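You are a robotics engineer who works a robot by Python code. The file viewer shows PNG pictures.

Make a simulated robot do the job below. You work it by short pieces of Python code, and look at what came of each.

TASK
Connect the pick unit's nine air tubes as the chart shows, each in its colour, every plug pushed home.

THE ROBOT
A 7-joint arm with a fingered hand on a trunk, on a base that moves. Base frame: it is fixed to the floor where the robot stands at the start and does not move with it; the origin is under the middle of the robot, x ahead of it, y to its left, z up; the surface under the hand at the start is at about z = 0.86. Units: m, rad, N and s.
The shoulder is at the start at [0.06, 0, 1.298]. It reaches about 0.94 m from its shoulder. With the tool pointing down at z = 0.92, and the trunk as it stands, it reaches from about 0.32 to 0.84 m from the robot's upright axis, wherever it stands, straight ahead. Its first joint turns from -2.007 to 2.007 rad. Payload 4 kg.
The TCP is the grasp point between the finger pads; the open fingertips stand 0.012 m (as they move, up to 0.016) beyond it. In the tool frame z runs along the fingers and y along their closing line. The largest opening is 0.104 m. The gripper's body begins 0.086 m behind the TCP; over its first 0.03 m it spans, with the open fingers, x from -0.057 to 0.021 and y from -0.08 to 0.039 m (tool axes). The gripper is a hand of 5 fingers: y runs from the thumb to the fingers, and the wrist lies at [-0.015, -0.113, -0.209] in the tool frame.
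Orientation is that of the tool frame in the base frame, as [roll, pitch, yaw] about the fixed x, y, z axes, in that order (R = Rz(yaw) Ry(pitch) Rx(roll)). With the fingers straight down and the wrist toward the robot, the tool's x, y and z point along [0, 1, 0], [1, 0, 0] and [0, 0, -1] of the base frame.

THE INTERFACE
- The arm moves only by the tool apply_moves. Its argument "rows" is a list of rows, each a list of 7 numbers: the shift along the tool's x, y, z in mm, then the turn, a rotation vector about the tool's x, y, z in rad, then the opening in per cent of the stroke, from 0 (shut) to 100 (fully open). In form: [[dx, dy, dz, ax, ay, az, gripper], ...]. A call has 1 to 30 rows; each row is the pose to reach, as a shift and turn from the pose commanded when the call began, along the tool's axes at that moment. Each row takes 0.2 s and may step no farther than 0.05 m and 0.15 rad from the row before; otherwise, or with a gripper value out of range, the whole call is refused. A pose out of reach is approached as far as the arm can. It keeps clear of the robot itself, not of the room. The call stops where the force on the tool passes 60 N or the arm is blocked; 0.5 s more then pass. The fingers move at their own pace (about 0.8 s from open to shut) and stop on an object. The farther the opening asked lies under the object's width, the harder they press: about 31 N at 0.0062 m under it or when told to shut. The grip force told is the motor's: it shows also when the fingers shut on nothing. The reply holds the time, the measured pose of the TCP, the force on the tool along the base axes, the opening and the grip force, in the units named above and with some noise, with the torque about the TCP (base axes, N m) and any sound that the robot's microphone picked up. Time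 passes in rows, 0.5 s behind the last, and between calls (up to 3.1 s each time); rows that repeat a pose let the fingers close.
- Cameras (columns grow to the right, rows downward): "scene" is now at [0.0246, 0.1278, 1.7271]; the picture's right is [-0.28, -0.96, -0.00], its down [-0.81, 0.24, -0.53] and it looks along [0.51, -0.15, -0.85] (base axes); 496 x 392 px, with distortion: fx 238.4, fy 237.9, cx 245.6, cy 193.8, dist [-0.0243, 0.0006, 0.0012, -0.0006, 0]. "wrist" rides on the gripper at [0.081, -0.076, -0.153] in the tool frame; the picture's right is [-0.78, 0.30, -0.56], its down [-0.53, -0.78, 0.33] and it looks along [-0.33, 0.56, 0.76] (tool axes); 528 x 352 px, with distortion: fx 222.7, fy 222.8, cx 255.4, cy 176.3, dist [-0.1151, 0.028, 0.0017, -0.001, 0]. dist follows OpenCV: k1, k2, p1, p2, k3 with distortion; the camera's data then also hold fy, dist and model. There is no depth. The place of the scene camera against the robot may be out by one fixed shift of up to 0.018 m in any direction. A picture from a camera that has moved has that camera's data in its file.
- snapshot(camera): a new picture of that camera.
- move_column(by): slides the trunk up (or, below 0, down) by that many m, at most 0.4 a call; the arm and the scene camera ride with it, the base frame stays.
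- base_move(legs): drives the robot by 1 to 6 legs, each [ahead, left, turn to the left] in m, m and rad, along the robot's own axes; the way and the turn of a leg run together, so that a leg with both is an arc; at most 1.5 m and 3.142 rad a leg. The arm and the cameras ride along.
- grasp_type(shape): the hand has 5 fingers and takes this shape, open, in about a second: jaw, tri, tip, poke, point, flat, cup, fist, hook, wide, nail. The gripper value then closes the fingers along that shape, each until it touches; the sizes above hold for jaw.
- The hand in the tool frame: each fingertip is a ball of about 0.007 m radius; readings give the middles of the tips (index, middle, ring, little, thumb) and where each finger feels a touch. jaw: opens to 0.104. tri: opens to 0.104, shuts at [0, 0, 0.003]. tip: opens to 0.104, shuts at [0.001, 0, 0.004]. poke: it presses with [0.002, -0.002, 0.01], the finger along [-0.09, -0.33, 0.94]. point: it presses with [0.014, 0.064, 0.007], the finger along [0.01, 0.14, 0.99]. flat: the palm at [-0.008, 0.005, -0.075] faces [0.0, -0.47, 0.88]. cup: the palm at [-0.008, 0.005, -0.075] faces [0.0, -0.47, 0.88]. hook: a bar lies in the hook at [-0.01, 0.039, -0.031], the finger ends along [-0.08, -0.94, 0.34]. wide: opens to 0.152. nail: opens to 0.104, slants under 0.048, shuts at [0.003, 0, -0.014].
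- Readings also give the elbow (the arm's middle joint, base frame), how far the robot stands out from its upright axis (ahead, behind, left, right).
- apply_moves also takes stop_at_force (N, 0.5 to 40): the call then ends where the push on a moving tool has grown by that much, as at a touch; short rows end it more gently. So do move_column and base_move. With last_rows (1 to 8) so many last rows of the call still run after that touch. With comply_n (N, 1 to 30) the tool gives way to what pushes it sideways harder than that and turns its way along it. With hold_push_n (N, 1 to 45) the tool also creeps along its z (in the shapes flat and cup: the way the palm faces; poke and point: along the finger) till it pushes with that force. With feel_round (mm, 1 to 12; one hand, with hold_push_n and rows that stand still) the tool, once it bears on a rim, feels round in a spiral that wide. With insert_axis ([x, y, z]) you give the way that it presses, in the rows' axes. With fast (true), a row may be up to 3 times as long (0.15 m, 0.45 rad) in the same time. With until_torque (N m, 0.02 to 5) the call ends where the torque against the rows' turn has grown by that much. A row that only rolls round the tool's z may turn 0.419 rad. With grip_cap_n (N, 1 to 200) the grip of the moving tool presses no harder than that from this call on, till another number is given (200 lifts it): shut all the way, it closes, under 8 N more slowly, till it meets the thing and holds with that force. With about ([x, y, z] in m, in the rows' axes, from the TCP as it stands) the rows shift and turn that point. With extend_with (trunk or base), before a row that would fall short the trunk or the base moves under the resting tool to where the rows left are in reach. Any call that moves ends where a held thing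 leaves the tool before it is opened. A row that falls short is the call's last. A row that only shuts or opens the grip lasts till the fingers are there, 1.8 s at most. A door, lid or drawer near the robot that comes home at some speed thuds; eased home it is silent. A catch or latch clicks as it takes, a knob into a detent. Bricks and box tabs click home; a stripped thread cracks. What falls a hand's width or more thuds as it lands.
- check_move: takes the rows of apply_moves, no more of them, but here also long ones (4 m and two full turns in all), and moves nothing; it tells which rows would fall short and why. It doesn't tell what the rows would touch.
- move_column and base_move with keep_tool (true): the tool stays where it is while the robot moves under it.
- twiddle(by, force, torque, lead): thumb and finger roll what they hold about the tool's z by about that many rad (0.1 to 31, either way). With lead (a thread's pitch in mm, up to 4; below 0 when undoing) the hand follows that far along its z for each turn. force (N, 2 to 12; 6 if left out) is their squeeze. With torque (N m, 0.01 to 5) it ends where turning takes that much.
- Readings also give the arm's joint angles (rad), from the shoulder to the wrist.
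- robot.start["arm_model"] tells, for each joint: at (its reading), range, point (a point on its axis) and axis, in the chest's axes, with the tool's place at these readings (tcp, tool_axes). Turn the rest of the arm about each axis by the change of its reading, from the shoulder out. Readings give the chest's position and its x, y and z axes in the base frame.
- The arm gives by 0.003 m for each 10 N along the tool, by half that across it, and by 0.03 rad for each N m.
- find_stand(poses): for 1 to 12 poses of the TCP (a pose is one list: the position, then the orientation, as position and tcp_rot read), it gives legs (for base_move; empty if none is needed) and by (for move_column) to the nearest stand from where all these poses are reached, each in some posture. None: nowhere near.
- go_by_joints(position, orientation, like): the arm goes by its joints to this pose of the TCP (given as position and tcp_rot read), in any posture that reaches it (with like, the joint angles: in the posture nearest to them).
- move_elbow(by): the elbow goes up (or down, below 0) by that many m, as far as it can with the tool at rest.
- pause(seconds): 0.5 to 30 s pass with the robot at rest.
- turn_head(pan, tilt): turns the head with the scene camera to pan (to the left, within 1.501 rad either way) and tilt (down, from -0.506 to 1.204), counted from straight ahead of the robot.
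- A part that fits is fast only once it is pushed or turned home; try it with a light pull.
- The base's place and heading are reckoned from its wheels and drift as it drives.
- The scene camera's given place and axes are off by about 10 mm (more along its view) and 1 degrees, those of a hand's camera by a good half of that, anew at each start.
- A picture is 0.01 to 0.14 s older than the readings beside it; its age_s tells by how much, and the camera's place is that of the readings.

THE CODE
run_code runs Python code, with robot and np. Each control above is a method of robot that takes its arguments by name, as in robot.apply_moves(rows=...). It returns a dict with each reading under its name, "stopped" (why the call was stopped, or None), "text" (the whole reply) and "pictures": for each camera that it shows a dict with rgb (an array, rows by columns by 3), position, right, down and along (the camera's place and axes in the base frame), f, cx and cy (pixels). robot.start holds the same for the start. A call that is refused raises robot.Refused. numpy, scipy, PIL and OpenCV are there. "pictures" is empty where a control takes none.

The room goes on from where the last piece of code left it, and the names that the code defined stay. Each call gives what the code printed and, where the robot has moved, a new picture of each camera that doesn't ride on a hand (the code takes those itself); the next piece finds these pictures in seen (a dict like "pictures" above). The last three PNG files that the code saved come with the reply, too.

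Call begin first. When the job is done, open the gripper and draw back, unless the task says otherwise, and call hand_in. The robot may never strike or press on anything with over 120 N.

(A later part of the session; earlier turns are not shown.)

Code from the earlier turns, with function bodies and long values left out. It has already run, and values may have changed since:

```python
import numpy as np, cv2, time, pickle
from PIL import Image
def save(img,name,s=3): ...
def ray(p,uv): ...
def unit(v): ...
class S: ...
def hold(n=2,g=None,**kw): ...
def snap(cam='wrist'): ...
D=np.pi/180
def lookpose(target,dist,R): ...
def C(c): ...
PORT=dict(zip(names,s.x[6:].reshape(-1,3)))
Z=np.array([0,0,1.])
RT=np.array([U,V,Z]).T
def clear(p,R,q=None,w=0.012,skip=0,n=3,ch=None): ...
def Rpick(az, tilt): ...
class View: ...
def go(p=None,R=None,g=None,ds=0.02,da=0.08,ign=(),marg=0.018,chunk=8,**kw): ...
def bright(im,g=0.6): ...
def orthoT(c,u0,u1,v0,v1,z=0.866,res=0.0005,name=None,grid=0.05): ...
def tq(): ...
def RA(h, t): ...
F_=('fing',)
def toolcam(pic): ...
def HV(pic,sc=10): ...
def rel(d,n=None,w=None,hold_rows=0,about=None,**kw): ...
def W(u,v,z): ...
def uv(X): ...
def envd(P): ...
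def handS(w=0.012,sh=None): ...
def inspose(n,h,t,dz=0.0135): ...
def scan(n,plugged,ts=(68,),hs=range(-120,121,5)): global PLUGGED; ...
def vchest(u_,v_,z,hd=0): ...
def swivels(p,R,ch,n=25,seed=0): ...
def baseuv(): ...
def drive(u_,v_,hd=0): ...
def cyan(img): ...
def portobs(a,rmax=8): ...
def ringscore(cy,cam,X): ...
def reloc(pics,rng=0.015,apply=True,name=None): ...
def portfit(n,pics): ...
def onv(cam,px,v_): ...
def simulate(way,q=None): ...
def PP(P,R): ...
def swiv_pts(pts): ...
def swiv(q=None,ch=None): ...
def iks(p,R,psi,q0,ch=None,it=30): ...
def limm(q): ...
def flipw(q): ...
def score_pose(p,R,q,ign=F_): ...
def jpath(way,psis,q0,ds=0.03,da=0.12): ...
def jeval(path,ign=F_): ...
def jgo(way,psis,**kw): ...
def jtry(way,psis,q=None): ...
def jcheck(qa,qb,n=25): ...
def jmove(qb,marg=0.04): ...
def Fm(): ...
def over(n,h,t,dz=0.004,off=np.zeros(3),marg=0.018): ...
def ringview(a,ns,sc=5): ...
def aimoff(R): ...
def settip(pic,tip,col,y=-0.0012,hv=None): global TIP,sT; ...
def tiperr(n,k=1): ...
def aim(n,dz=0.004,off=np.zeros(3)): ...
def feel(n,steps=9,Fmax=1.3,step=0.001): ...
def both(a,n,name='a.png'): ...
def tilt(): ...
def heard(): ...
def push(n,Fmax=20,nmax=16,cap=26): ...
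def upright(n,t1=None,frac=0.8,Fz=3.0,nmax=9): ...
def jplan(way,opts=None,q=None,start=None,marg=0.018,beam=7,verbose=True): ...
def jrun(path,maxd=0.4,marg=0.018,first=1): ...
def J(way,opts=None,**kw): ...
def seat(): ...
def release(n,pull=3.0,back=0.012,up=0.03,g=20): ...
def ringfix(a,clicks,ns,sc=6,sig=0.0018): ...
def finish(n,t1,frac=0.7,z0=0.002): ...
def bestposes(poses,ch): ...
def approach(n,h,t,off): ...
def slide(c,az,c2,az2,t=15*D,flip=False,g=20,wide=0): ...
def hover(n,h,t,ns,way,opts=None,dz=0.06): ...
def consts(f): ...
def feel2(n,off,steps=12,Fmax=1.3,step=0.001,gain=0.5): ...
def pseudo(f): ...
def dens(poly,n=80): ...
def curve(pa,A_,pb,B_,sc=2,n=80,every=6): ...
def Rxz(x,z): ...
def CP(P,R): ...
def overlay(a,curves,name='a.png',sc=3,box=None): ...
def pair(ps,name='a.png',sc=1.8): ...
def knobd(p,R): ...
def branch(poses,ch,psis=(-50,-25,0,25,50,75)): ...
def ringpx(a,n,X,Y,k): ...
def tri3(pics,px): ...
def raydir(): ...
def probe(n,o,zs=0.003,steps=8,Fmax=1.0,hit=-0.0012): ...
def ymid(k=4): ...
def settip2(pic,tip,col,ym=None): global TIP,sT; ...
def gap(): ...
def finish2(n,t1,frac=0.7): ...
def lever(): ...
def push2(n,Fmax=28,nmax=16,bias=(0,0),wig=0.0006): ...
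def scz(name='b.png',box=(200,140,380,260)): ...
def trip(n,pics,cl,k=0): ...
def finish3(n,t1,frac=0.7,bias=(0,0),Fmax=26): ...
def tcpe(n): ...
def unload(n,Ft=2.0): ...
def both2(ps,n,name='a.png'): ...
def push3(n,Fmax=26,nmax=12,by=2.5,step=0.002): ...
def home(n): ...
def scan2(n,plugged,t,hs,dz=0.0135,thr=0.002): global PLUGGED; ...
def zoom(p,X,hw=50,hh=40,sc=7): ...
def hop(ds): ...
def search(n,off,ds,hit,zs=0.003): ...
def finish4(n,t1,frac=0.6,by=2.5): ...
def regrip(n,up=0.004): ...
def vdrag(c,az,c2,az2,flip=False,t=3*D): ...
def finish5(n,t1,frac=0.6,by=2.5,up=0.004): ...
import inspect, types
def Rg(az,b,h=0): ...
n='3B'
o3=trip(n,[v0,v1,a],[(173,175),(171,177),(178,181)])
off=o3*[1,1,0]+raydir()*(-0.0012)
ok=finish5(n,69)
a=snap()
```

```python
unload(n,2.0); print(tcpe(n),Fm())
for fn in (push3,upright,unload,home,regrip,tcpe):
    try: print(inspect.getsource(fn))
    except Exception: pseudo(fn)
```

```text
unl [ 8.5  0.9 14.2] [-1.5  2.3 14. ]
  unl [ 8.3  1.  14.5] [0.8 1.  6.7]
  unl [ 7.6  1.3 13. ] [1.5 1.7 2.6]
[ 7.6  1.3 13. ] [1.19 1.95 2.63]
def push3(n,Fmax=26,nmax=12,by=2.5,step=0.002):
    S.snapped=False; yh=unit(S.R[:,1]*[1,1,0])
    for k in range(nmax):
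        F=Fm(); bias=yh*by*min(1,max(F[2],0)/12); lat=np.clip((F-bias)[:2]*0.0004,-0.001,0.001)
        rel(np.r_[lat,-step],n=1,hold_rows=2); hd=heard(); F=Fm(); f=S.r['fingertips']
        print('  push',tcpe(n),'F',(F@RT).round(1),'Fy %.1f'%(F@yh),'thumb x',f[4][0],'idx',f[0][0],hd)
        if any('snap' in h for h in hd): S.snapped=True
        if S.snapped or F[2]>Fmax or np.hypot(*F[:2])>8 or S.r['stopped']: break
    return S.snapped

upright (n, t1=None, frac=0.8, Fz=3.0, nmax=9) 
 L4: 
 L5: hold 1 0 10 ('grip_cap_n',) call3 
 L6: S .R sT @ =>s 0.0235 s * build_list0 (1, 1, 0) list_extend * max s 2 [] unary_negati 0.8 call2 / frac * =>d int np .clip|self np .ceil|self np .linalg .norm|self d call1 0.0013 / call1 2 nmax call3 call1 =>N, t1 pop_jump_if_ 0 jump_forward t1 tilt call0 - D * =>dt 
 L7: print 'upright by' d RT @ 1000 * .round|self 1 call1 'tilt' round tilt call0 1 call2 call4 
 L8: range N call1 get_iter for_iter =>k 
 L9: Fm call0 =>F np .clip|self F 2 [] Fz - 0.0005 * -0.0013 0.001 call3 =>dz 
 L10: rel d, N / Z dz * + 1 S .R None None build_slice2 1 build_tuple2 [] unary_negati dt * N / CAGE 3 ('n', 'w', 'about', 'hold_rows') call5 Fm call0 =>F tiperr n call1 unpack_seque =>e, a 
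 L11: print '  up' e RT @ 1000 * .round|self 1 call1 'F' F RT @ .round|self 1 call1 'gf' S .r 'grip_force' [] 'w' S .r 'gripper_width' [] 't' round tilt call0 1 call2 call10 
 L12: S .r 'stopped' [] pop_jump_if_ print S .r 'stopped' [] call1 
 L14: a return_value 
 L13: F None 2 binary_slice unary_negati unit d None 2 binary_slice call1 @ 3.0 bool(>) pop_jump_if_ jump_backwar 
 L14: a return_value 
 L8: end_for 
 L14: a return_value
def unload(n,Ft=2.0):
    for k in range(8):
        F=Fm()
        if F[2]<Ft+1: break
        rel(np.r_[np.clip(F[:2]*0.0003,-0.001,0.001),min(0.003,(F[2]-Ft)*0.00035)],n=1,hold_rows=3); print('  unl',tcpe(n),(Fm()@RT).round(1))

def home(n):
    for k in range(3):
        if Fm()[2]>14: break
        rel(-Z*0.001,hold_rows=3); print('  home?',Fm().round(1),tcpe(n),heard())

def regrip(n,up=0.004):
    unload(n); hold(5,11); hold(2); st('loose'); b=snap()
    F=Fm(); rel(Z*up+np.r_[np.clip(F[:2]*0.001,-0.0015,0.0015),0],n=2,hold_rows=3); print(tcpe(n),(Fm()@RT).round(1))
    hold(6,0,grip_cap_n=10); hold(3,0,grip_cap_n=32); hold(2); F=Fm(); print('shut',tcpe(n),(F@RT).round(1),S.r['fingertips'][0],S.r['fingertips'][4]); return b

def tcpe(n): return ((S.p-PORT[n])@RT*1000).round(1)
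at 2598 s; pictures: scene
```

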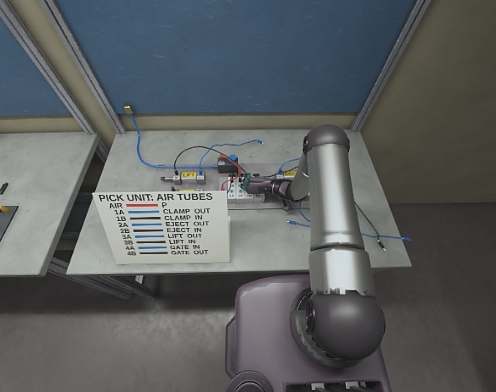

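```python
hold(1,0,grip_cap_n=14)
yh=unit(S.R[:,1]*[1,1,0]); hh=unit(S.R[:,2]*[1,1,0])
for k in range(5):
    F=Fm(); rel(yh*0.0009+hh*np.clip(F@hh*0.0004,-0.0006,0.0006)+Z*np.clip((F[2]-3)*0.0004,-0.001,0.001),n=1,hold_rows=3); F=Fm()
    print(tcpe(n),'Fh %.1f Fy %.1f Fz %.1f'%(F@hh,F@yh,F[2]),S.r['fingertips'][0],S.r['fingertips'][4],heard())
    if F@yh<-0.8: break
```

```text
[ 8.3  4.1 18.1] Fh 2.4 Fy 1.3 Fz 7.8 [0.011, 0.0091, -0.0111] [0.0035, -0.012, -0.0144] []
[ 6.9  3.6 14.8] Fh 4.3 Fy 1.7 Fz 9.3 [0.0064, 0.0087, -0.0122] [-0.0001, -0.0123, -0.0149] []
[ 8.2  1.7 14.5] Fh 1.6 Fy -1.9 Fz 3.8 [0.0036, 0.0088, -0.0134] [0.002, -0.0136, -0.0152] []
at 2602 s; pictures: scene
```

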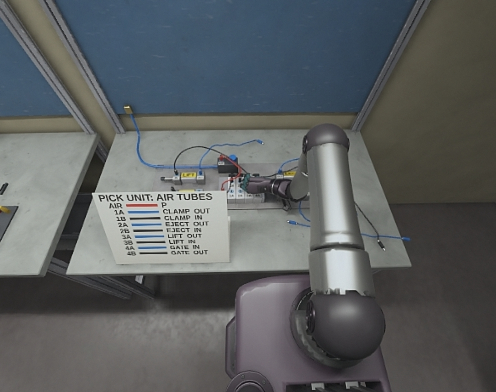

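```python
hold(3); F=Fm(); print(tcpe(n),'Fh %.1f Fy %.1f Fz %.1f'%(F@hh,F@yh,F[2]),S.r['fingertips'],S.r.get('touch'),S.r['grip_force'],gap(),tilt())
a=snap(); both(a,n); scz()
```

```text
[ 8.2  1.7 14.5] Fh 1.3 Fy -4.1 Fz 1.0 [[0.0036, 0.0088, -0.0134], [-0.0092, -0.0021, -0.0589], [-0.0256, -0.0037, -0.0646], [-0.0374, -0.005, -0.0709], [0.002, -0.0136, -0.0152]] [[0.0035, 0.0038, -0.0094], None, None, None, [0.003, -0.0079, -0.0096]] 13.8 0.022529092303064494 68.69846440323656
at 2603 s; pictures: scene, a.png, b.png
```

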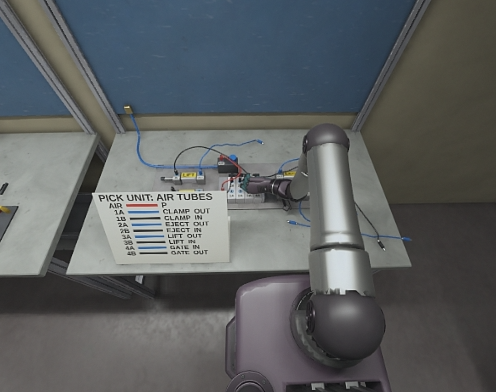

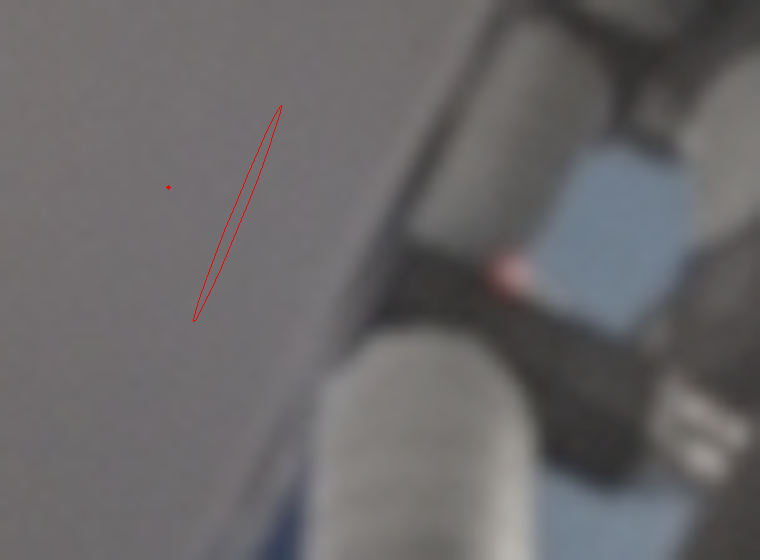

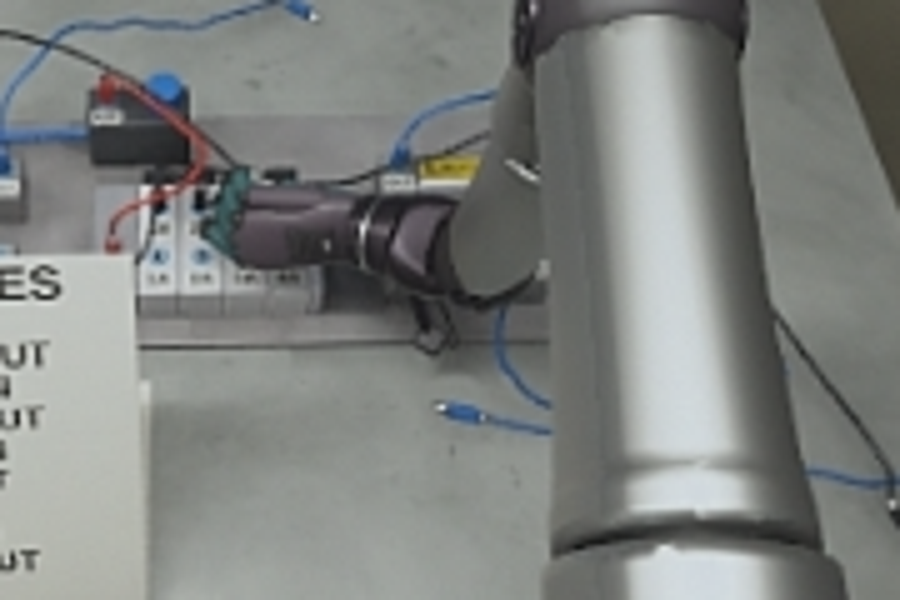

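```python
def rep(tag=''):
    F=Fm(); e=tcpe(n); print(tag,'h %.1f y %.1f z %.1f'%((RT@e)@hh,(RT@e)@yh,e[2]),'| Fh %.1f Fy %.1f Fz %.1f'%(F@hh,F@yh,F[2]),S.r['fingertips'][0],S.r['fingertips'][4],S.r['grip_force'],heard()); return F
F=rep()
rel(-yh*0.0015,n=1,hold_rows=4); F=rep('y')
for k in range(5):
    rel(hh*0.0008+yh*np.clip(F@yh*0.0003,-0.0006,0.0006)+Z*np.clip((F[2]-3.5)*0.0004,-0.0008,0.0008),n=1,hold_rows=4); F=rep('h')
    if F@hh<-1.2: break
a=snap(); both(a,n)
```

```text
h 8.2 y -1.6 z 14.5 | Fh 1.3 Fy -4.1 Fz 1.0 [0.0036, 0.0088, -0.0134] [0.002, -0.0136, -0.0152] 13.8 []
y h 8.5 y -1.8 z 14.7 | Fh 0.8 Fy -3.0 Fz 1.1 [0.0036, 0.0088, -0.0134] [0.002, -0.0136, -0.0152] 14.0 []
h h 8.6 y -1.8 z 14.6 | Fh -1.1 Fy -2.2 Fz 1.4 [0.0036, 0.0088, -0.0134] [0.0019, -0.0128, -0.0148] 13.9 []
h h 8.5 y -0.3 z 14.1 | Fh -1.6 Fy -2.0 Fz 4.8 [0.0036, 0.0088, -0.0134] [0.0019, -0.0128, -0.0148] 13.9 []
at 2606 s; pictures: scene, a.png
```

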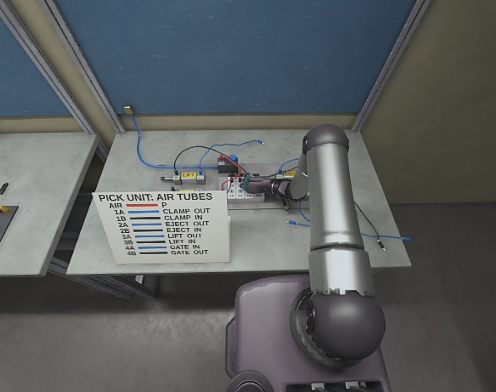

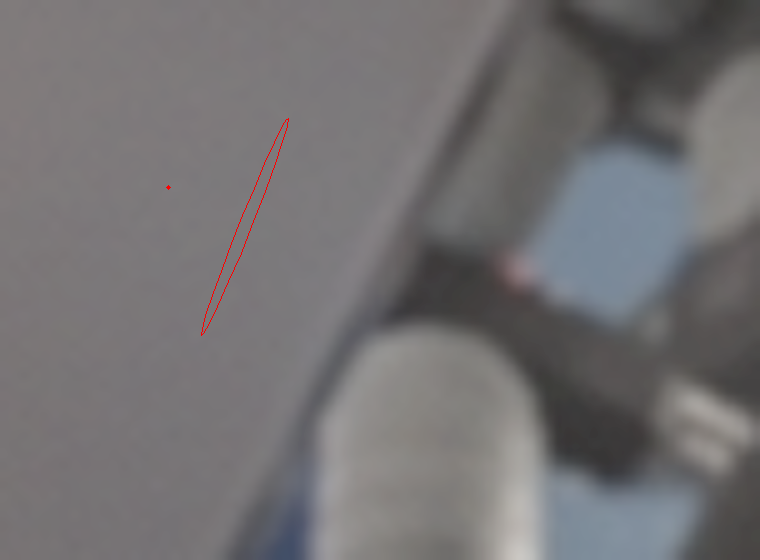

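```python
def colinfo(a,n,px,o=np.zeros(3)):
    hv=HV(a); cam=C(a); d=ray(cam,hv.uv(*px)); p0=np.array(cam['position']); P=PORT[n]+o
    dh=unit(d*[1,1,0]); t=((P-p0)@dh)/(d@dh); X=p0+t*d; lat=np.cross(Z,dh)
    print('height %.1f  lateral(left of ray) %.1f'%((X-P)[2]*1000,(X-P)@lat*1000),'ray az',round(np.degrees(np.arctan2(*(dh@RT)[1::-1]))))
hv=HV(a); 
for px in [(745,455),(650,415),(380,275)]: colinfo(a,n,px,o3)
Image.fromarray(bright(View(toolcam(a),np.array([-0.005,-0.001,-0.012]),38,28,12,raw=True).im)).save('b.png')
```

```text
Traceback (most recent call last):
  File "code262", line 6, in <module>
    for px in [(745,455),(650,415),(380,275)]: colinfo(a,n,px,o3)
                                               ~~~~~~~^^^^^^^^^^^
  File "code262", line 3, in colinfo
    dh=unit(d*[1,1,0]); t=((P-p0)@dh)/(d@dh); X=p0+t*d; lat=np.cross(Z,dh)
                           ~~~~~~^~~
ValueError: matmul: Input operand 1 has a mismatch in its core dimension 0, with gufunc signature (n?,k),(k,m?)->(n?,m?) (size 1 is different from 3)
at 2606 s; pictures: none, as the robot has not moved
```

```python
print(ray(C(a),(255,176)))
def colinfo(a,n,px,o=np.zeros(3),hv=None):
    hv=hv or HV(a); cam=C(a); d=np.array(ray(cam,hv.uv(*px))).reshape(-1)[-3:]; p0=np.array(cam['position']); P=PORT[n]+o
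    dh=unit(d*[1,1,0]); t=((P-p0)@dh)/(d@dh); X=p0+t*d; lat=np.cross(Z,dh)
    print('height %.1f  lateral(left of ray) %.1f'%((X-P)[2]*1000,(X-P)@lat*1000),'ray az',round(np.degrees(np.arctan2(*(dh@RT)[1::-1]))))
for px in [(745,455),(650,415),(380,275)]: colinfo(a,n,px,o3)
Image.fromarray(bright(View(toolcam(a),np.array([-0.005,-0.001,-0.012]),38,28,12,raw=True).im)).save('b.png')
```

```text
[[0.3711 0.9284 0.019 ]]
height 42.1  lateral(left of ray) -1.8 ray az 46
height 33.9  lateral(left of ray) -1.6 ray az 46
height 10.2  lateral(left of ray) 0.8 ray az 47
at 2606 s; pictures: b.png
```

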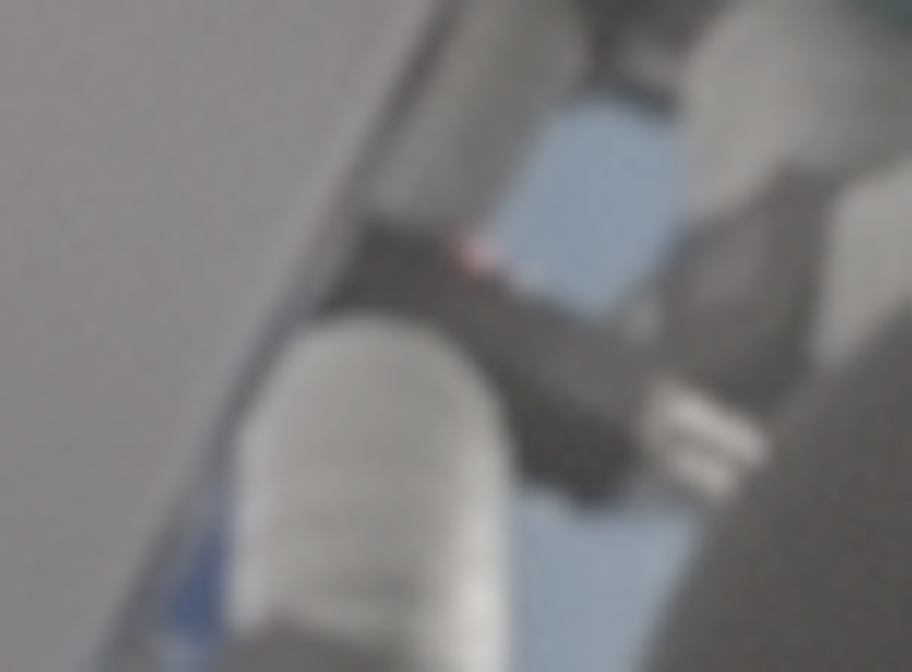

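```python
pseudo(rel)
for k in range(3):
    rel(Z*0.0007+yh*np.clip(F@yh*0.0003,-0.0005,0.0005)+hh*np.clip(F@hh*0.0003,-0.0005,0.0005),n=1,hold_rows=4); F=rep('up')
    if F[2]<-1.5 or (k>0 and abs(F[2])<0.5): break
a=snap(); both(a,n)
```

```text
rel (d, n=None, w=None, hold_rows=0, about=None, **kw) 
 L2: 
 L3: np .array|self d float call2 =>d, n pop_jump_if_ max 1 int np .ceil|self np .linalg .norm|self d call1 0.004 / call1 call1 call2 =>n S .R .T d @ 1000 * =>dt, w pop_jump_if_ np .zeros|self 3 call1 jump_forward S .R .T w @ =>wt 
 L4: range 1 n 1 + call2 get_iter k x build_list0 get_iter for_iter =>k list dt, k * n / call1 list wt, k * n / call1 + get_iter x build_list0 get_iter for_iter =>x float x call1 list_append jump_backwar end_for =>x S .g build_list1 + list_append jump_backwar end_for =>rows =>k =>x rows, rows -1 [] build_list1 hold_rows * += =>rows 
 L5: about pop_jump_if_ about get_iter x build_list0 get_iter for_iter =>x float x call1 list_append jump_backwar end_for =>x kw 'about' => 
 L6: upd robot .apply_moves () 'rows' rows build_map1 kw dict_merge call1 call1 return_value 
 LNone: 
 L4: =>x reraise 
 LNone: 
 L4: =>x =>k reraise 
 LNone: 
 L5: =>x reraise
up h 8.3 y -0.8 z 13.9 | Fh -1.3 Fy 0.0 Fz 4.2 [0.0027, 0.009, -0.0115] [0.0019, -0.0128, -0.0148] 13.7 []
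up h 9.5 y -1.6 z 14.1 | Fh -1.3 Fy 1.1 Fz -0.5 [0.0025, 0.0097, -0.0126] [0.0019, -0.0128, -0.0148] 14.0 []
up h 9.8 y -2.2 z 17.6 | Fh 1.1 Fy 1.4 Fz 3.1 [0.0074, 0.0093, -0.0115] [0.0001, -0.0111, -0.0158] 13.8 []
at 2611 s; pictures: scene, a.png
```

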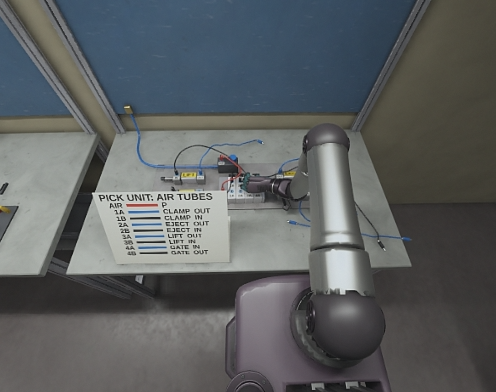

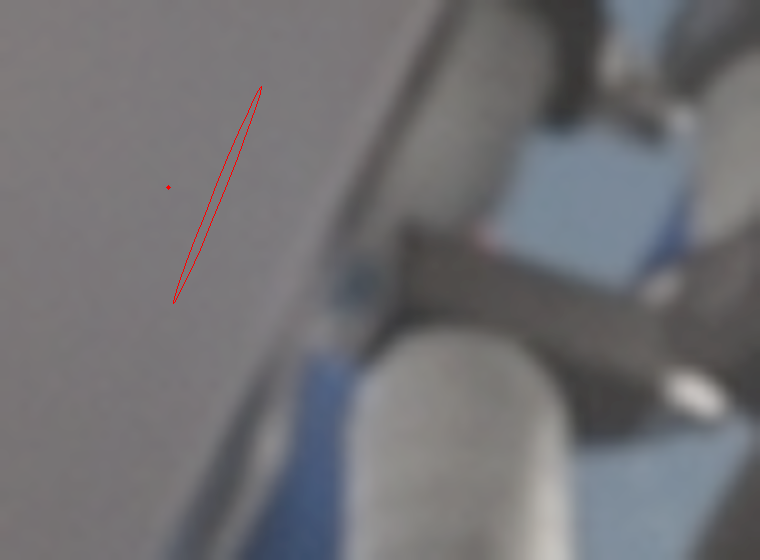

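```python
hold(3); F=rep(); a=snap(); both(a,n); print(S.r.get('touch'))
for px in [(730,405),(660,380),(395,295)]: colinfo(a,n,px,o3)
```

```text
h 8.8 y -1.5 z 14.6 | Fh 0.4 Fy -0.0 Fz 2.1 [0.0037, 0.0095, -0.0134] [0.0027, -0.0123, -0.0148] 6.1 []
[[0.0033, 0.005, -0.0094], None, None, None, [0.001, -0.0068, -0.0096]]
height 40.7  lateral(left of ray) 0.2 ray az 47
height 34.8  lateral(left of ray) 0.1 ray az 47
height 13.0  lateral(left of ray) -1.4 ray az 47
at 2612 s; pictures: scene, a.png
```

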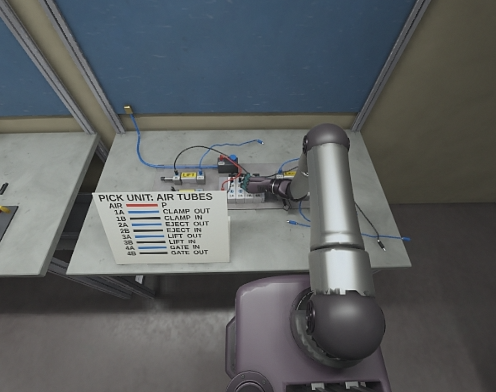

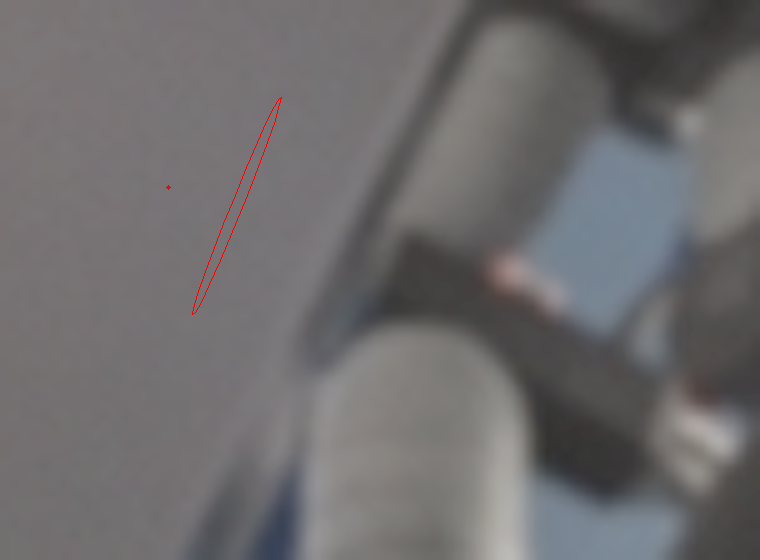

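```python
for px in [(728,468),(645,440),(385,280)]: colinfo(a,n,px,o3)
save(a['rgb'],'b.png',2)
```

```text
height 42.2  lateral(left of ray) -4.3 ray az 46
height 35.3  lateral(left of ray) -4.7 ray az 45
height 11.9  lateral(left of ray) -0.6 ray az 47
at 2612 s; pictures: b.png
```

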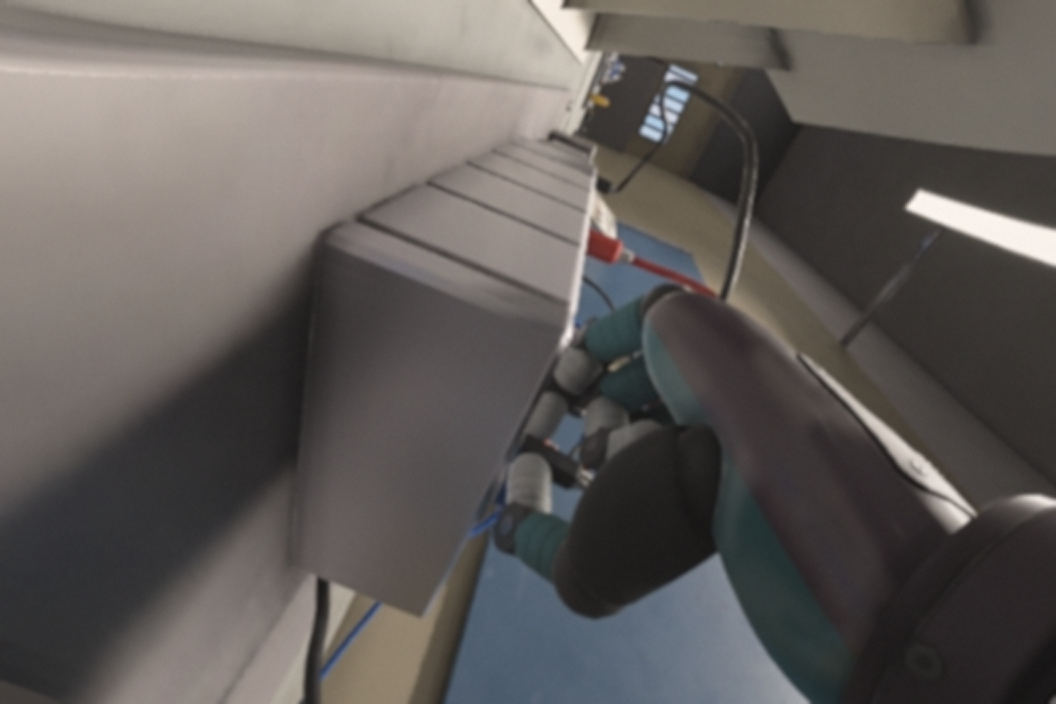

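```python
def pinchw():
    t=S.r.get('touch'); m=(np.array(t[0])+np.array(t[4]))/2; P=S.p+S.R@m-PORT[n]-o3
    return np.round([P@hh*1000,P@yh*1000,P[2]*1000],1)
for k in range(3):
    rel(yh*0.0008+Z*np.clip((F[2]-2)*0.0004,-0.0008,0.0005),n=1,hold_rows=4); F=rep('y'); print('   pinch',pinchw())
a=snap(); both(a,n)
```

```text
y h 8.6 y -1.1 z 14.9 | Fh 0.8 Fy -1.8 Fz 0.1 [0.0037, 0.0095, -0.0134] [0.0026, -0.0135, -0.0152] 6.3 []
   pinch [-1.  -1.9 14.8]
y h 9.8 y -0.8 z 14.8 | Fh -0.1 Fy -1.9 Fz 1.1 [0.0037, 0.0095, -0.0134] [0.0015, -0.012, -0.0157] 14.5 []
   pinch [ 1.7 -1.1 15. ]
y h 9.4 y -1.0 z 13.5 | Fh -0.3 Fy -1.4 Fz 0.7 [0.0032, 0.0104, -0.013] [0.0008, -0.0126, -0.0149] 6.9 []
   pinch [ 0.1 -1.8 13.9]
at 2616 s; pictures: scene, a.png
```

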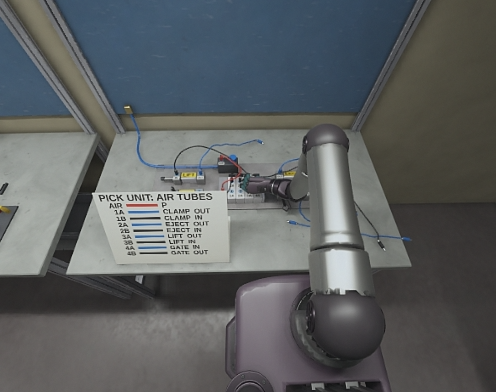

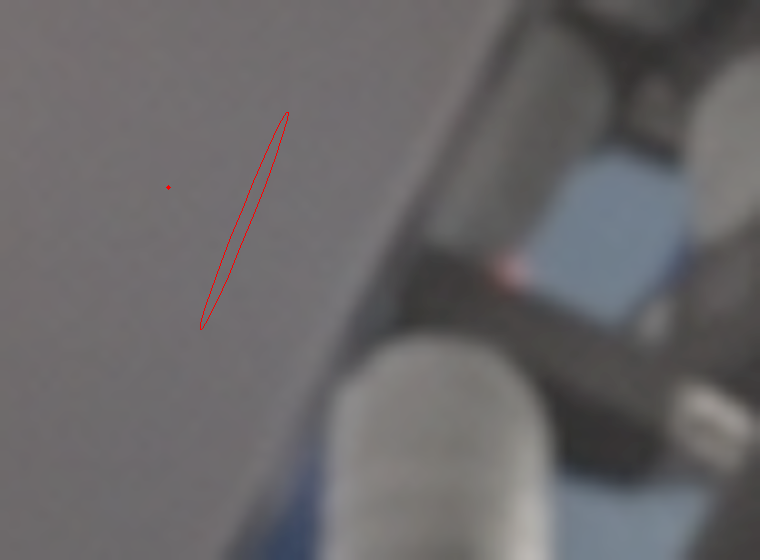

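```python
for px in [(752,450),(665,418),(405,280)]: colinfo(a,n,px,o3)
for k in range(3):
    rel(-Z*0.001,n=1,hold_rows=3); F=rep('dn'); print('   pinch',pinchw())
    if F[2]>6: break
a=snap(); both(a,n)
```

```text
height 42.5  lateral(left of ray) -1.5 ray az 46
height 35.2  lateral(left of ray) -1.7 ray az 46
height 12.3  lateral(left of ray) 0.8 ray az 47
dn h 9.9 y -0.9 z 13.0 | Fh 0.2 Fy -2.0 Fz 2.2 [0.0029, 0.0092, -0.012] [0.0006, -0.012, -0.0157] 14.2 []
   pinch [ 0.8 -2.  13.6]
dn h 10.5 y -0.2 z 12.5 | Fh 0.3 Fy -1.6 Fz 3.4 [0.0029, 0.0092, -0.012] [0.0001, -0.0118, -0.0152] 13.7 []
   pinch [ 1.4 -0.1 12.8]
dn h 10.5 y -0.2 z 12.5 | Fh 0.3 Fy -1.5 Fz 3.6 [0.0029, 0.0092, -0.012] [0.0001, -0.0118, -0.0152] 14.5 []
   pinch [ 1.9 -0.5 13.3]
at 2619 s; pictures: scene, a.png
```

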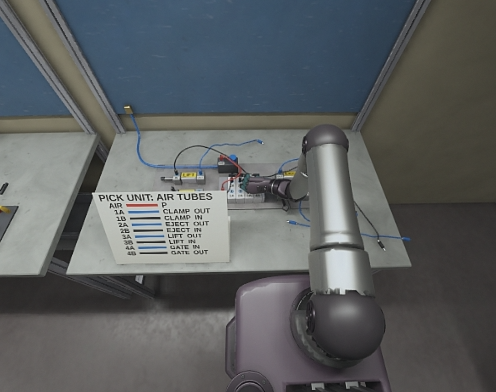

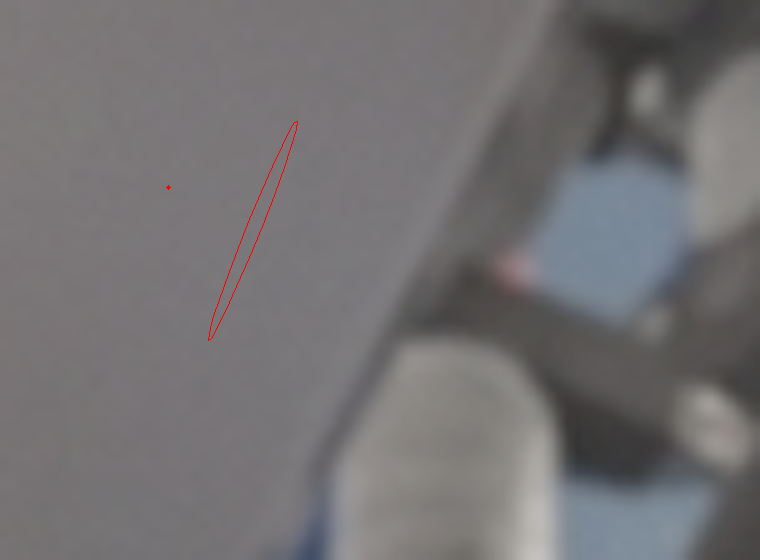

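```python
hold(5,12); hold(2); F=rep('loose'); b=snap()
rel(Z*0.008-hh*0.0008,n=4,hold_rows=3); F=rep('raised'); b2=snap()
both2([b,b2],n)
```

```text
loose h 9.8 y -0.3 z 10.8 | Fh -0.2 Fy -0.5 Fz 0.2 [0.0028, 0.0142, -0.0144] [0.0016, -0.0154, -0.015] 0.0 []
raised h 8.7 y -0.4 z 18.8 | Fh -0.4 Fy 0.2 Fz 0.1 [0.0028, 0.0142, -0.0144] [0.0016, -0.0154, -0.015] 0.1 []
at 2623 s; pictures: scene, a.png
```

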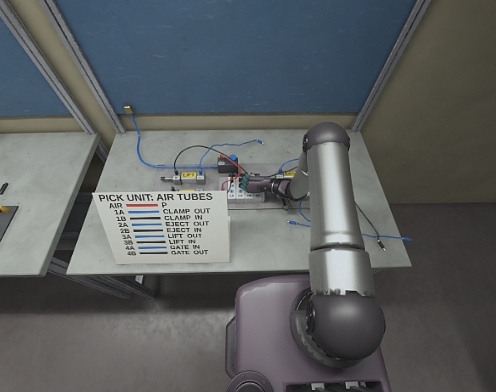

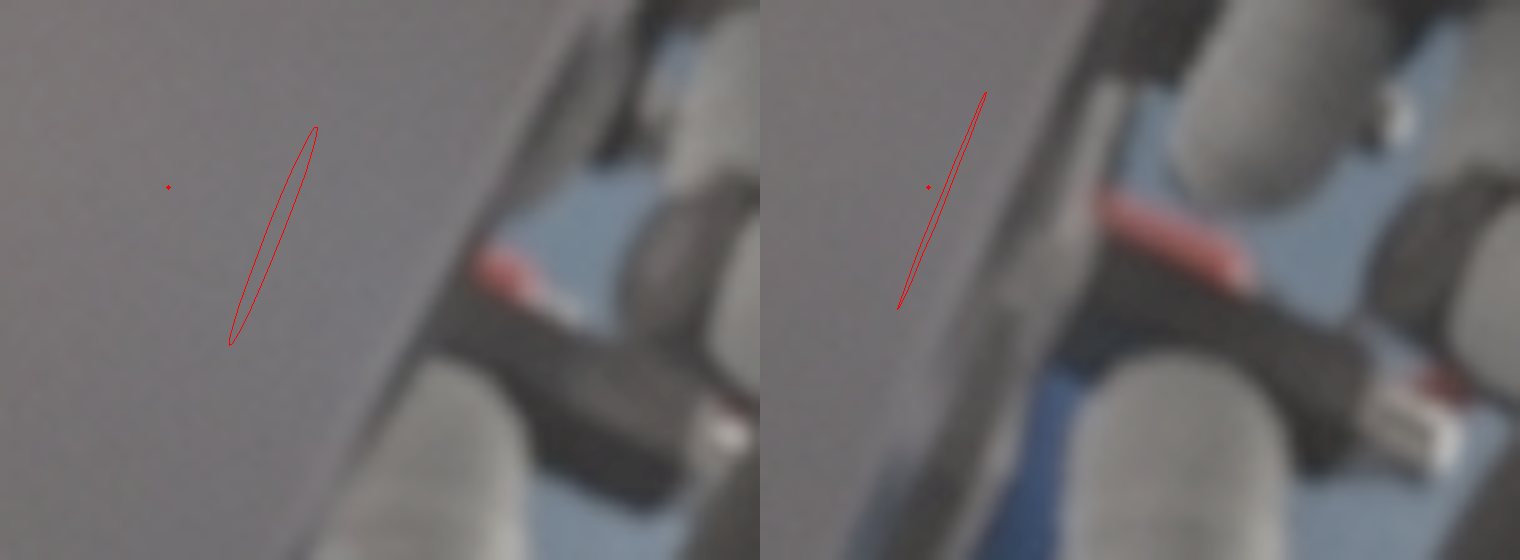

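```python
for px in [(695,445),(605,405),(315,275)]: colinfo(b2,n,px,o3)
rel(Z*0.0025,n=2,hold_rows=3); F=rep('raised')
hold(6,0,grip_cap_n=10); F=rep('10'); hold(3,0,grip_cap_n=32); hold(3); F=rep('32'); print(pinchw())
a=snap(); both(a,n)
```

```text
height 43.3  lateral(left of ray) -2.4 ray az 46
height 35.5  lateral(left of ray) -2.1 ray az 46
height 10.8  lateral(left of ray) -1.1 ray az 46
raised h 9.6 y 0.4 z 21.3 | Fh -0.1 Fy -0.1 Fz 0.1 [0.0028, 0.0142, -0.0144] [0.0016, -0.0154, -0.015] 0.0 []
10 h 9.2 y -0.8 z 20.9 | Fh -0.1 Fy -1.1 Fz 0.3 [0.0029, 0.0098, -0.0146] [0.0032, -0.0128, -0.0154] 9.6 []
32 h 9.0 y -1.0 z 20.9 | Fh 0.1 Fy -3.7 Fz 1.2 [0.0032, 0.0093, -0.0132] [0.0029, -0.012, -0.015] 31.3 []
[ 1.1 -0.9 20.8]
at 2628 s; pictures: scene, a.png
```

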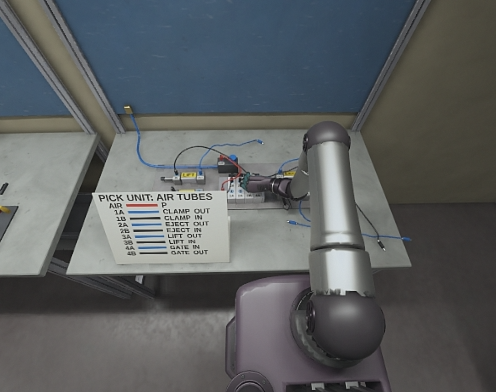

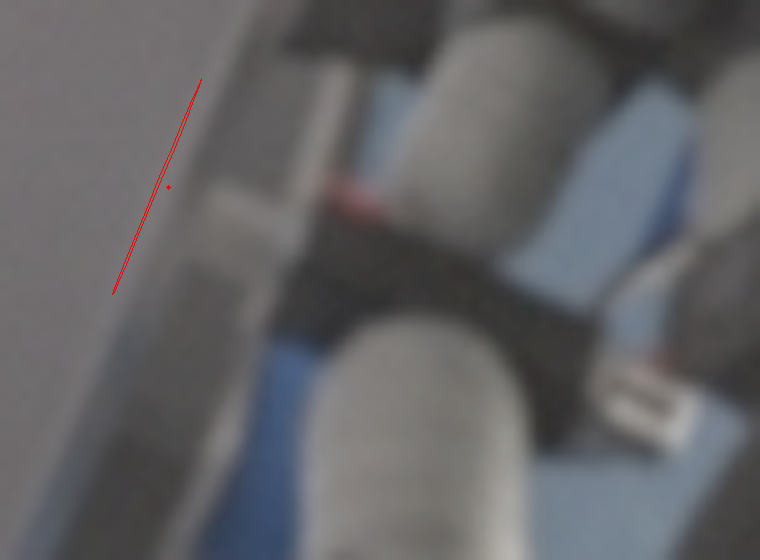

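```python
for px in [(688,432),(582,388),(300,272),(215,222)]: colinfo(a,n,px,o3)
rel(-yh*0.0008-Z*0.001,n=1,hold_rows=3); F=rep('dn'); print('   pinch',pinchw())
for k in range(4):
    rel(-Z*0.001+yh*np.clip((F@yh+1)*0.0003,-0.0006,0.0006)+hh*np.clip(F@hh*0.0003,-0.0006,0.0006),n=1,hold_rows=3); F=rep('dn'); print('   pinch',pinchw())
    if F[2]>5: break
a=snap(); both(a,n)
```

```text
height 44.7  lateral(left of ray) -1.9 ray az 46
height 35.6  lateral(left of ray) -1.7 ray az 46
height 11.8  lateral(left of ray) -1.6 ray az 46
height 4.3  lateral(left of ray) -0.5 ray az 47
dn h 9.1 y -1.1 z 20.6 | Fh 0.0 Fy -2.7 Fz 2.6 [0.0039, 0.0101, -0.0126] [0.0029, -0.012, -0.015] 30.9 []
   pinch [ 1.4 -1.6 20.4]
dn h 9.2 y -1.1 z 20.1 | Fh 0.1 Fy -2.0 Fz 3.6 [0.0039, 0.0101, -0.0126] [0.0029, -0.012, -0.015] 31.4 []
   pinch [ 1.2 -1.4 20. ]
dn h 10.3 y -1.5 z 19.2 | Fh -0.1 Fy -1.6 Fz 4.2 [0.0039, 0.0101, -0.0126] [0.0037, -0.0112, -0.0146] 31.2 []
   pinch [ 2.5 -1.7 19.8]
dn h 10.0 y -1.5 z 19.1 | Fh 1.1 Fy -1.2 Fz 4.7 [0.0039, 0.0101, -0.0126] [0.0037, -0.0112, -0.0146] 31.4 []
   pinch [ 1.7 -2.  19.1]
dn h 9.8 y -2.1 z 18.7 | Fh 0.6 Fy -1.0 Fz 6.1 [0.0039, 0.0101, -0.0126] [0.0018, -0.0114, -0.015] 30.9 []
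   pinch [ 1.4 -2.5 19.4]
at 2632 s; pictures: scene, a.png
```

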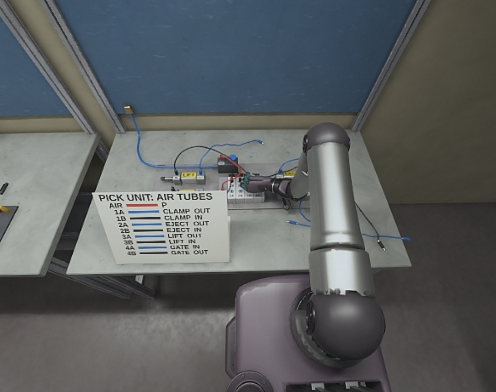

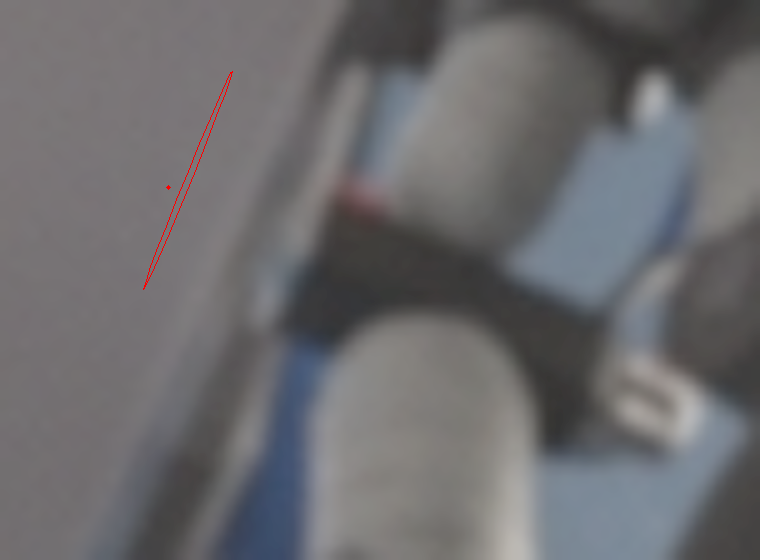

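```python
S.snapped=False
for k in range(10):
    rel(-Z*0.0015+yh*np.clip((F@yh-0.08*F[2]+0.5)*0.0003,-0.0006,0.0006)+hh*np.clip(F@hh*0.0003,-0.0006,0.0006),n=1,hold_rows=2); hd=heard(); F=rep('dn')
    if any('snap' in h for h in hd): S.snapped=True
    if S.snapped or F[2]>20 or np.hypot(*F[:2])>7: break
a=snap(); both(a,n); print(clear(S.p,S.R,S.q,n=3))
```

```text
dn h 10.2 y -1.4 z 18.6 | Fh -2.0 Fy -0.2 Fz 6.8 [0.0039, 0.0101, -0.0126] [0.0038, -0.012, -0.0149] 31.4 []
dn h 9.9 y -2.1 z 17.2 | Fh -1.2 Fy -0.1 Fz 10.1 [0.0039, 0.0101, -0.0126] [0.0019, -0.011, -0.0149] 30.8 []
dn h 9.8 y -2.0 z 16.7 | Fh -1.7 Fy 0.2 Fz 11.8 [0.0039, 0.0101, -0.0126] [0.0019, -0.011, -0.0149] 31.3 []
dn h 8.7 y -1.5 z 16.9 | Fh -1.2 Fy -0.1 Fz 13.8 [0.0039, 0.0101, -0.0126] [0.0007, -0.0116, -0.0148] 30.7 []
dn h 9.9 y -1.0 z 15.4 | Fh -0.7 Fy 0.7 Fz 14.8 [0.0039, 0.0101, -0.0126] [0.0004, -0.0099, -0.0156] 30.9 []
dn h 10.2 y -1.0 z 15.3 | Fh -1.1 Fy 0.5 Fz 16.4 [0.0039, 0.0101, -0.0126] [0.0004, -0.0099, -0.0156] 31.5 []
dn h 8.5 y -1.1 z 13.5 | Fh 0.1 Fy 1.3 Fz 17.4 [0.0039, 0.0101, -0.0126] [0.0004, -0.0099, -0.0156] 31.2 []
dn h 7.8 y -2.4 z 9.3 | Fh -0.4 Fy 0.9 Fz 13.8 [0.0035, 0.0093, -0.0136] [0.0008, -0.0122, -0.0153] 31.8 ['heard: snap']
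[(0.0032, 'manif', 'h3'), (0.0107, 'plate', 'h58'), (0.0112, 'plug2B', 'h2')]
at 2638 s; pictures: scene, a.png
```

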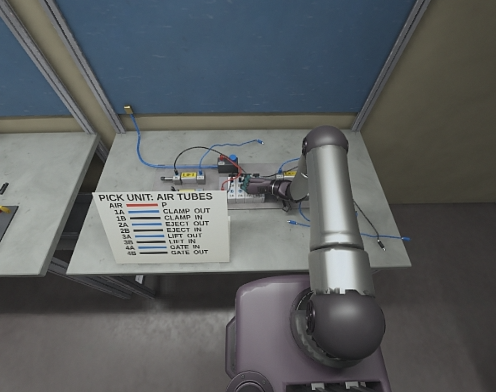

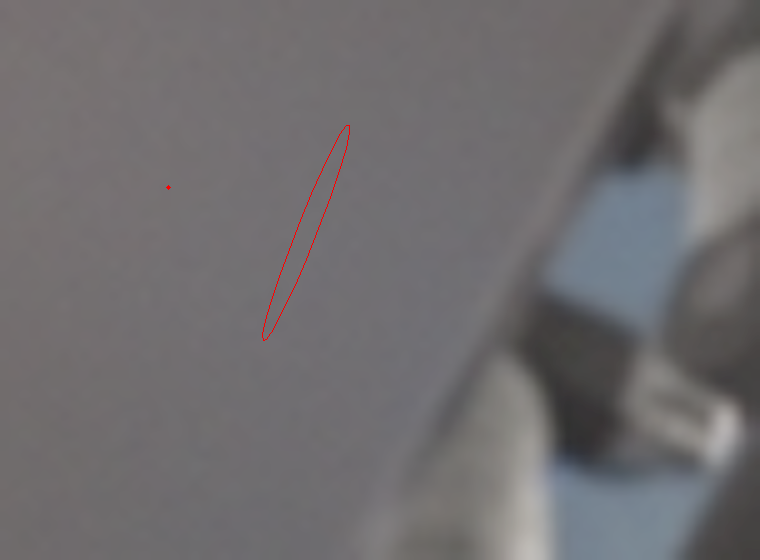

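```python
colinfo(a,n,(732,438),o3); home(n)
print(release(n,back=0.03,up=0.03,g=16))
go(S.p-hh*0.03+Z*0.04,S.R,ign=F_,marg=0.012)
J([PP(W(0.66,-0.03,1.08),RA(22*D,55*D))],[(0,10,20)]); hold(3)
a=snap(); save(a['rgb'],'a.png',2); scz(box=(140,120,420,270))
```

```text
height 36.3  lateral(left of ray) -2.3 ray az 46
  home? [-0.8 -0.9 12.6] [7.9 0.7 9.1] []
  home? [-1.3 -1.4 14.9] [7.8 0.7 8.9] []
pull [ 0.9   1.45 -4.65] steps 4 tip [-4.5 -5.3 -7.9]
released uv [0.6646 0.016  0.9554] F [-0.5, 0.3, -0.1] w 0.0167 gf 0.0 touch None stop None
True
plan psi [-4.  0.] clr (0.1202, 'self', '', 0) lim 0.82 q1 [ 0.19  0.99  0.    1.69 -1.59 -1.04 -0.65]
at 2653 s; pictures: scene, a.png, b.png
```

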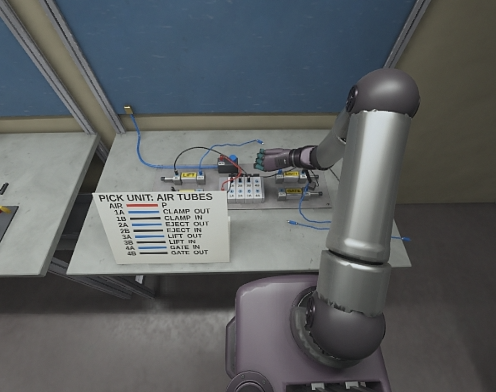

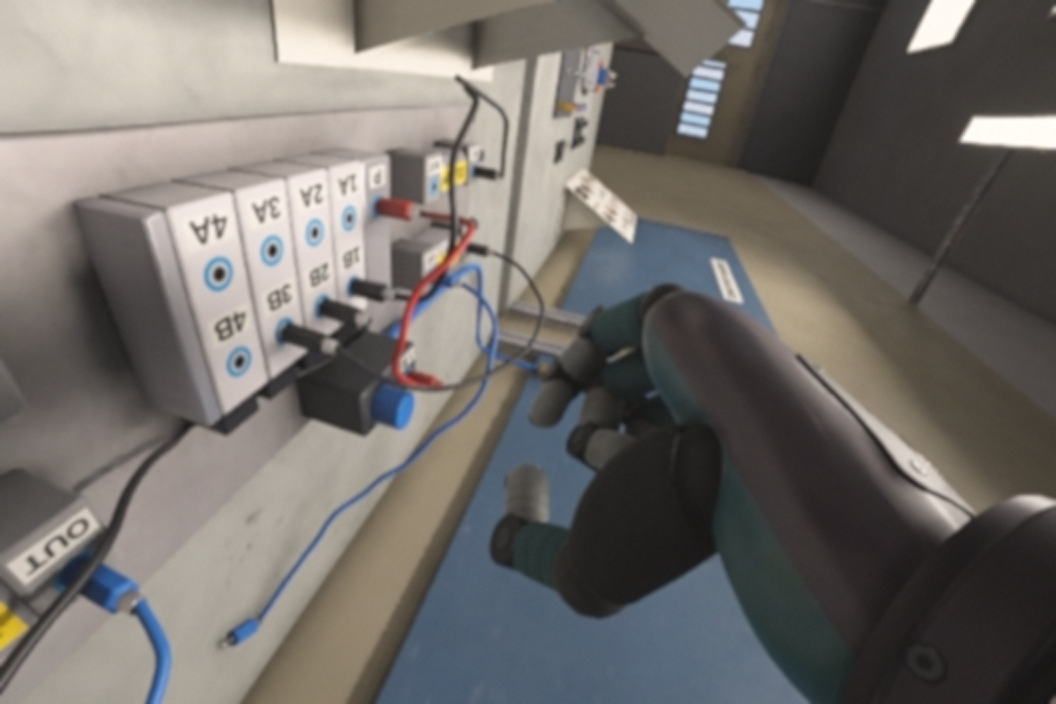

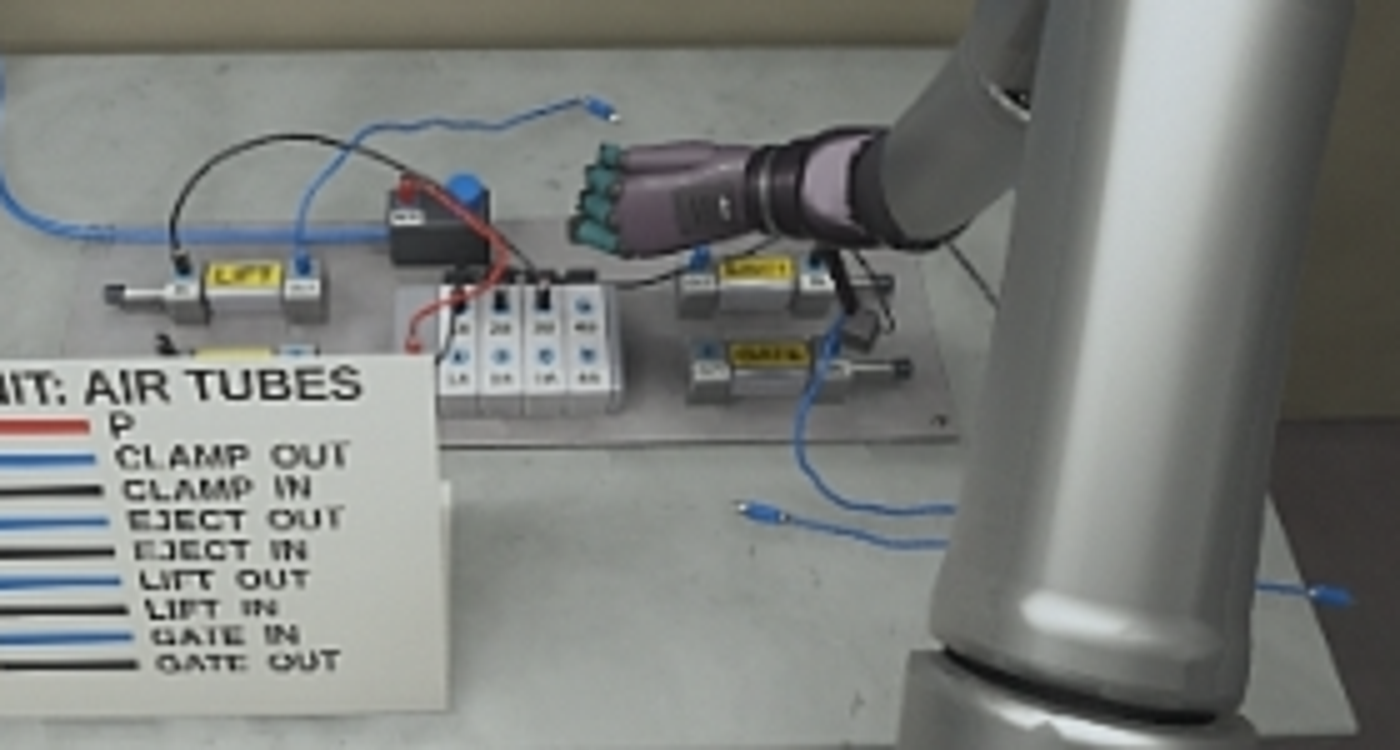

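```python
pseudo(lookpose)
Rl=Rpick(110*D,0)
J([PP(W(0.66,-0.22,1.17),RA(0,30*D)),PP(W(0.60,-0.38,1.15),Rpick(110*D,0))]); hold(3)
a1=snap(); save(a1['rgb'],'a.png',2)
orthoT(C(a1),0.33,0.98,-0.68,-0.05,res=0.0007,name='b.png')
```

```text
lookpose (target, dist, R) 
 L41: 
 L42: np .array|self target call1 dist, R CAMR @ None None build_slice2 2 build_tuple2 [] * - =>c 
 L43: c, R CAMP @ - return_value
plan psi [  0.   0. -25.] clr (0.1494, 'self', '', 0) lim 0.71 q1 [ 0.32  0.86 -0.59  1.53 -1.8  -1.    1.22]
at 2663 s; pictures: scene, a.png, b.png
```

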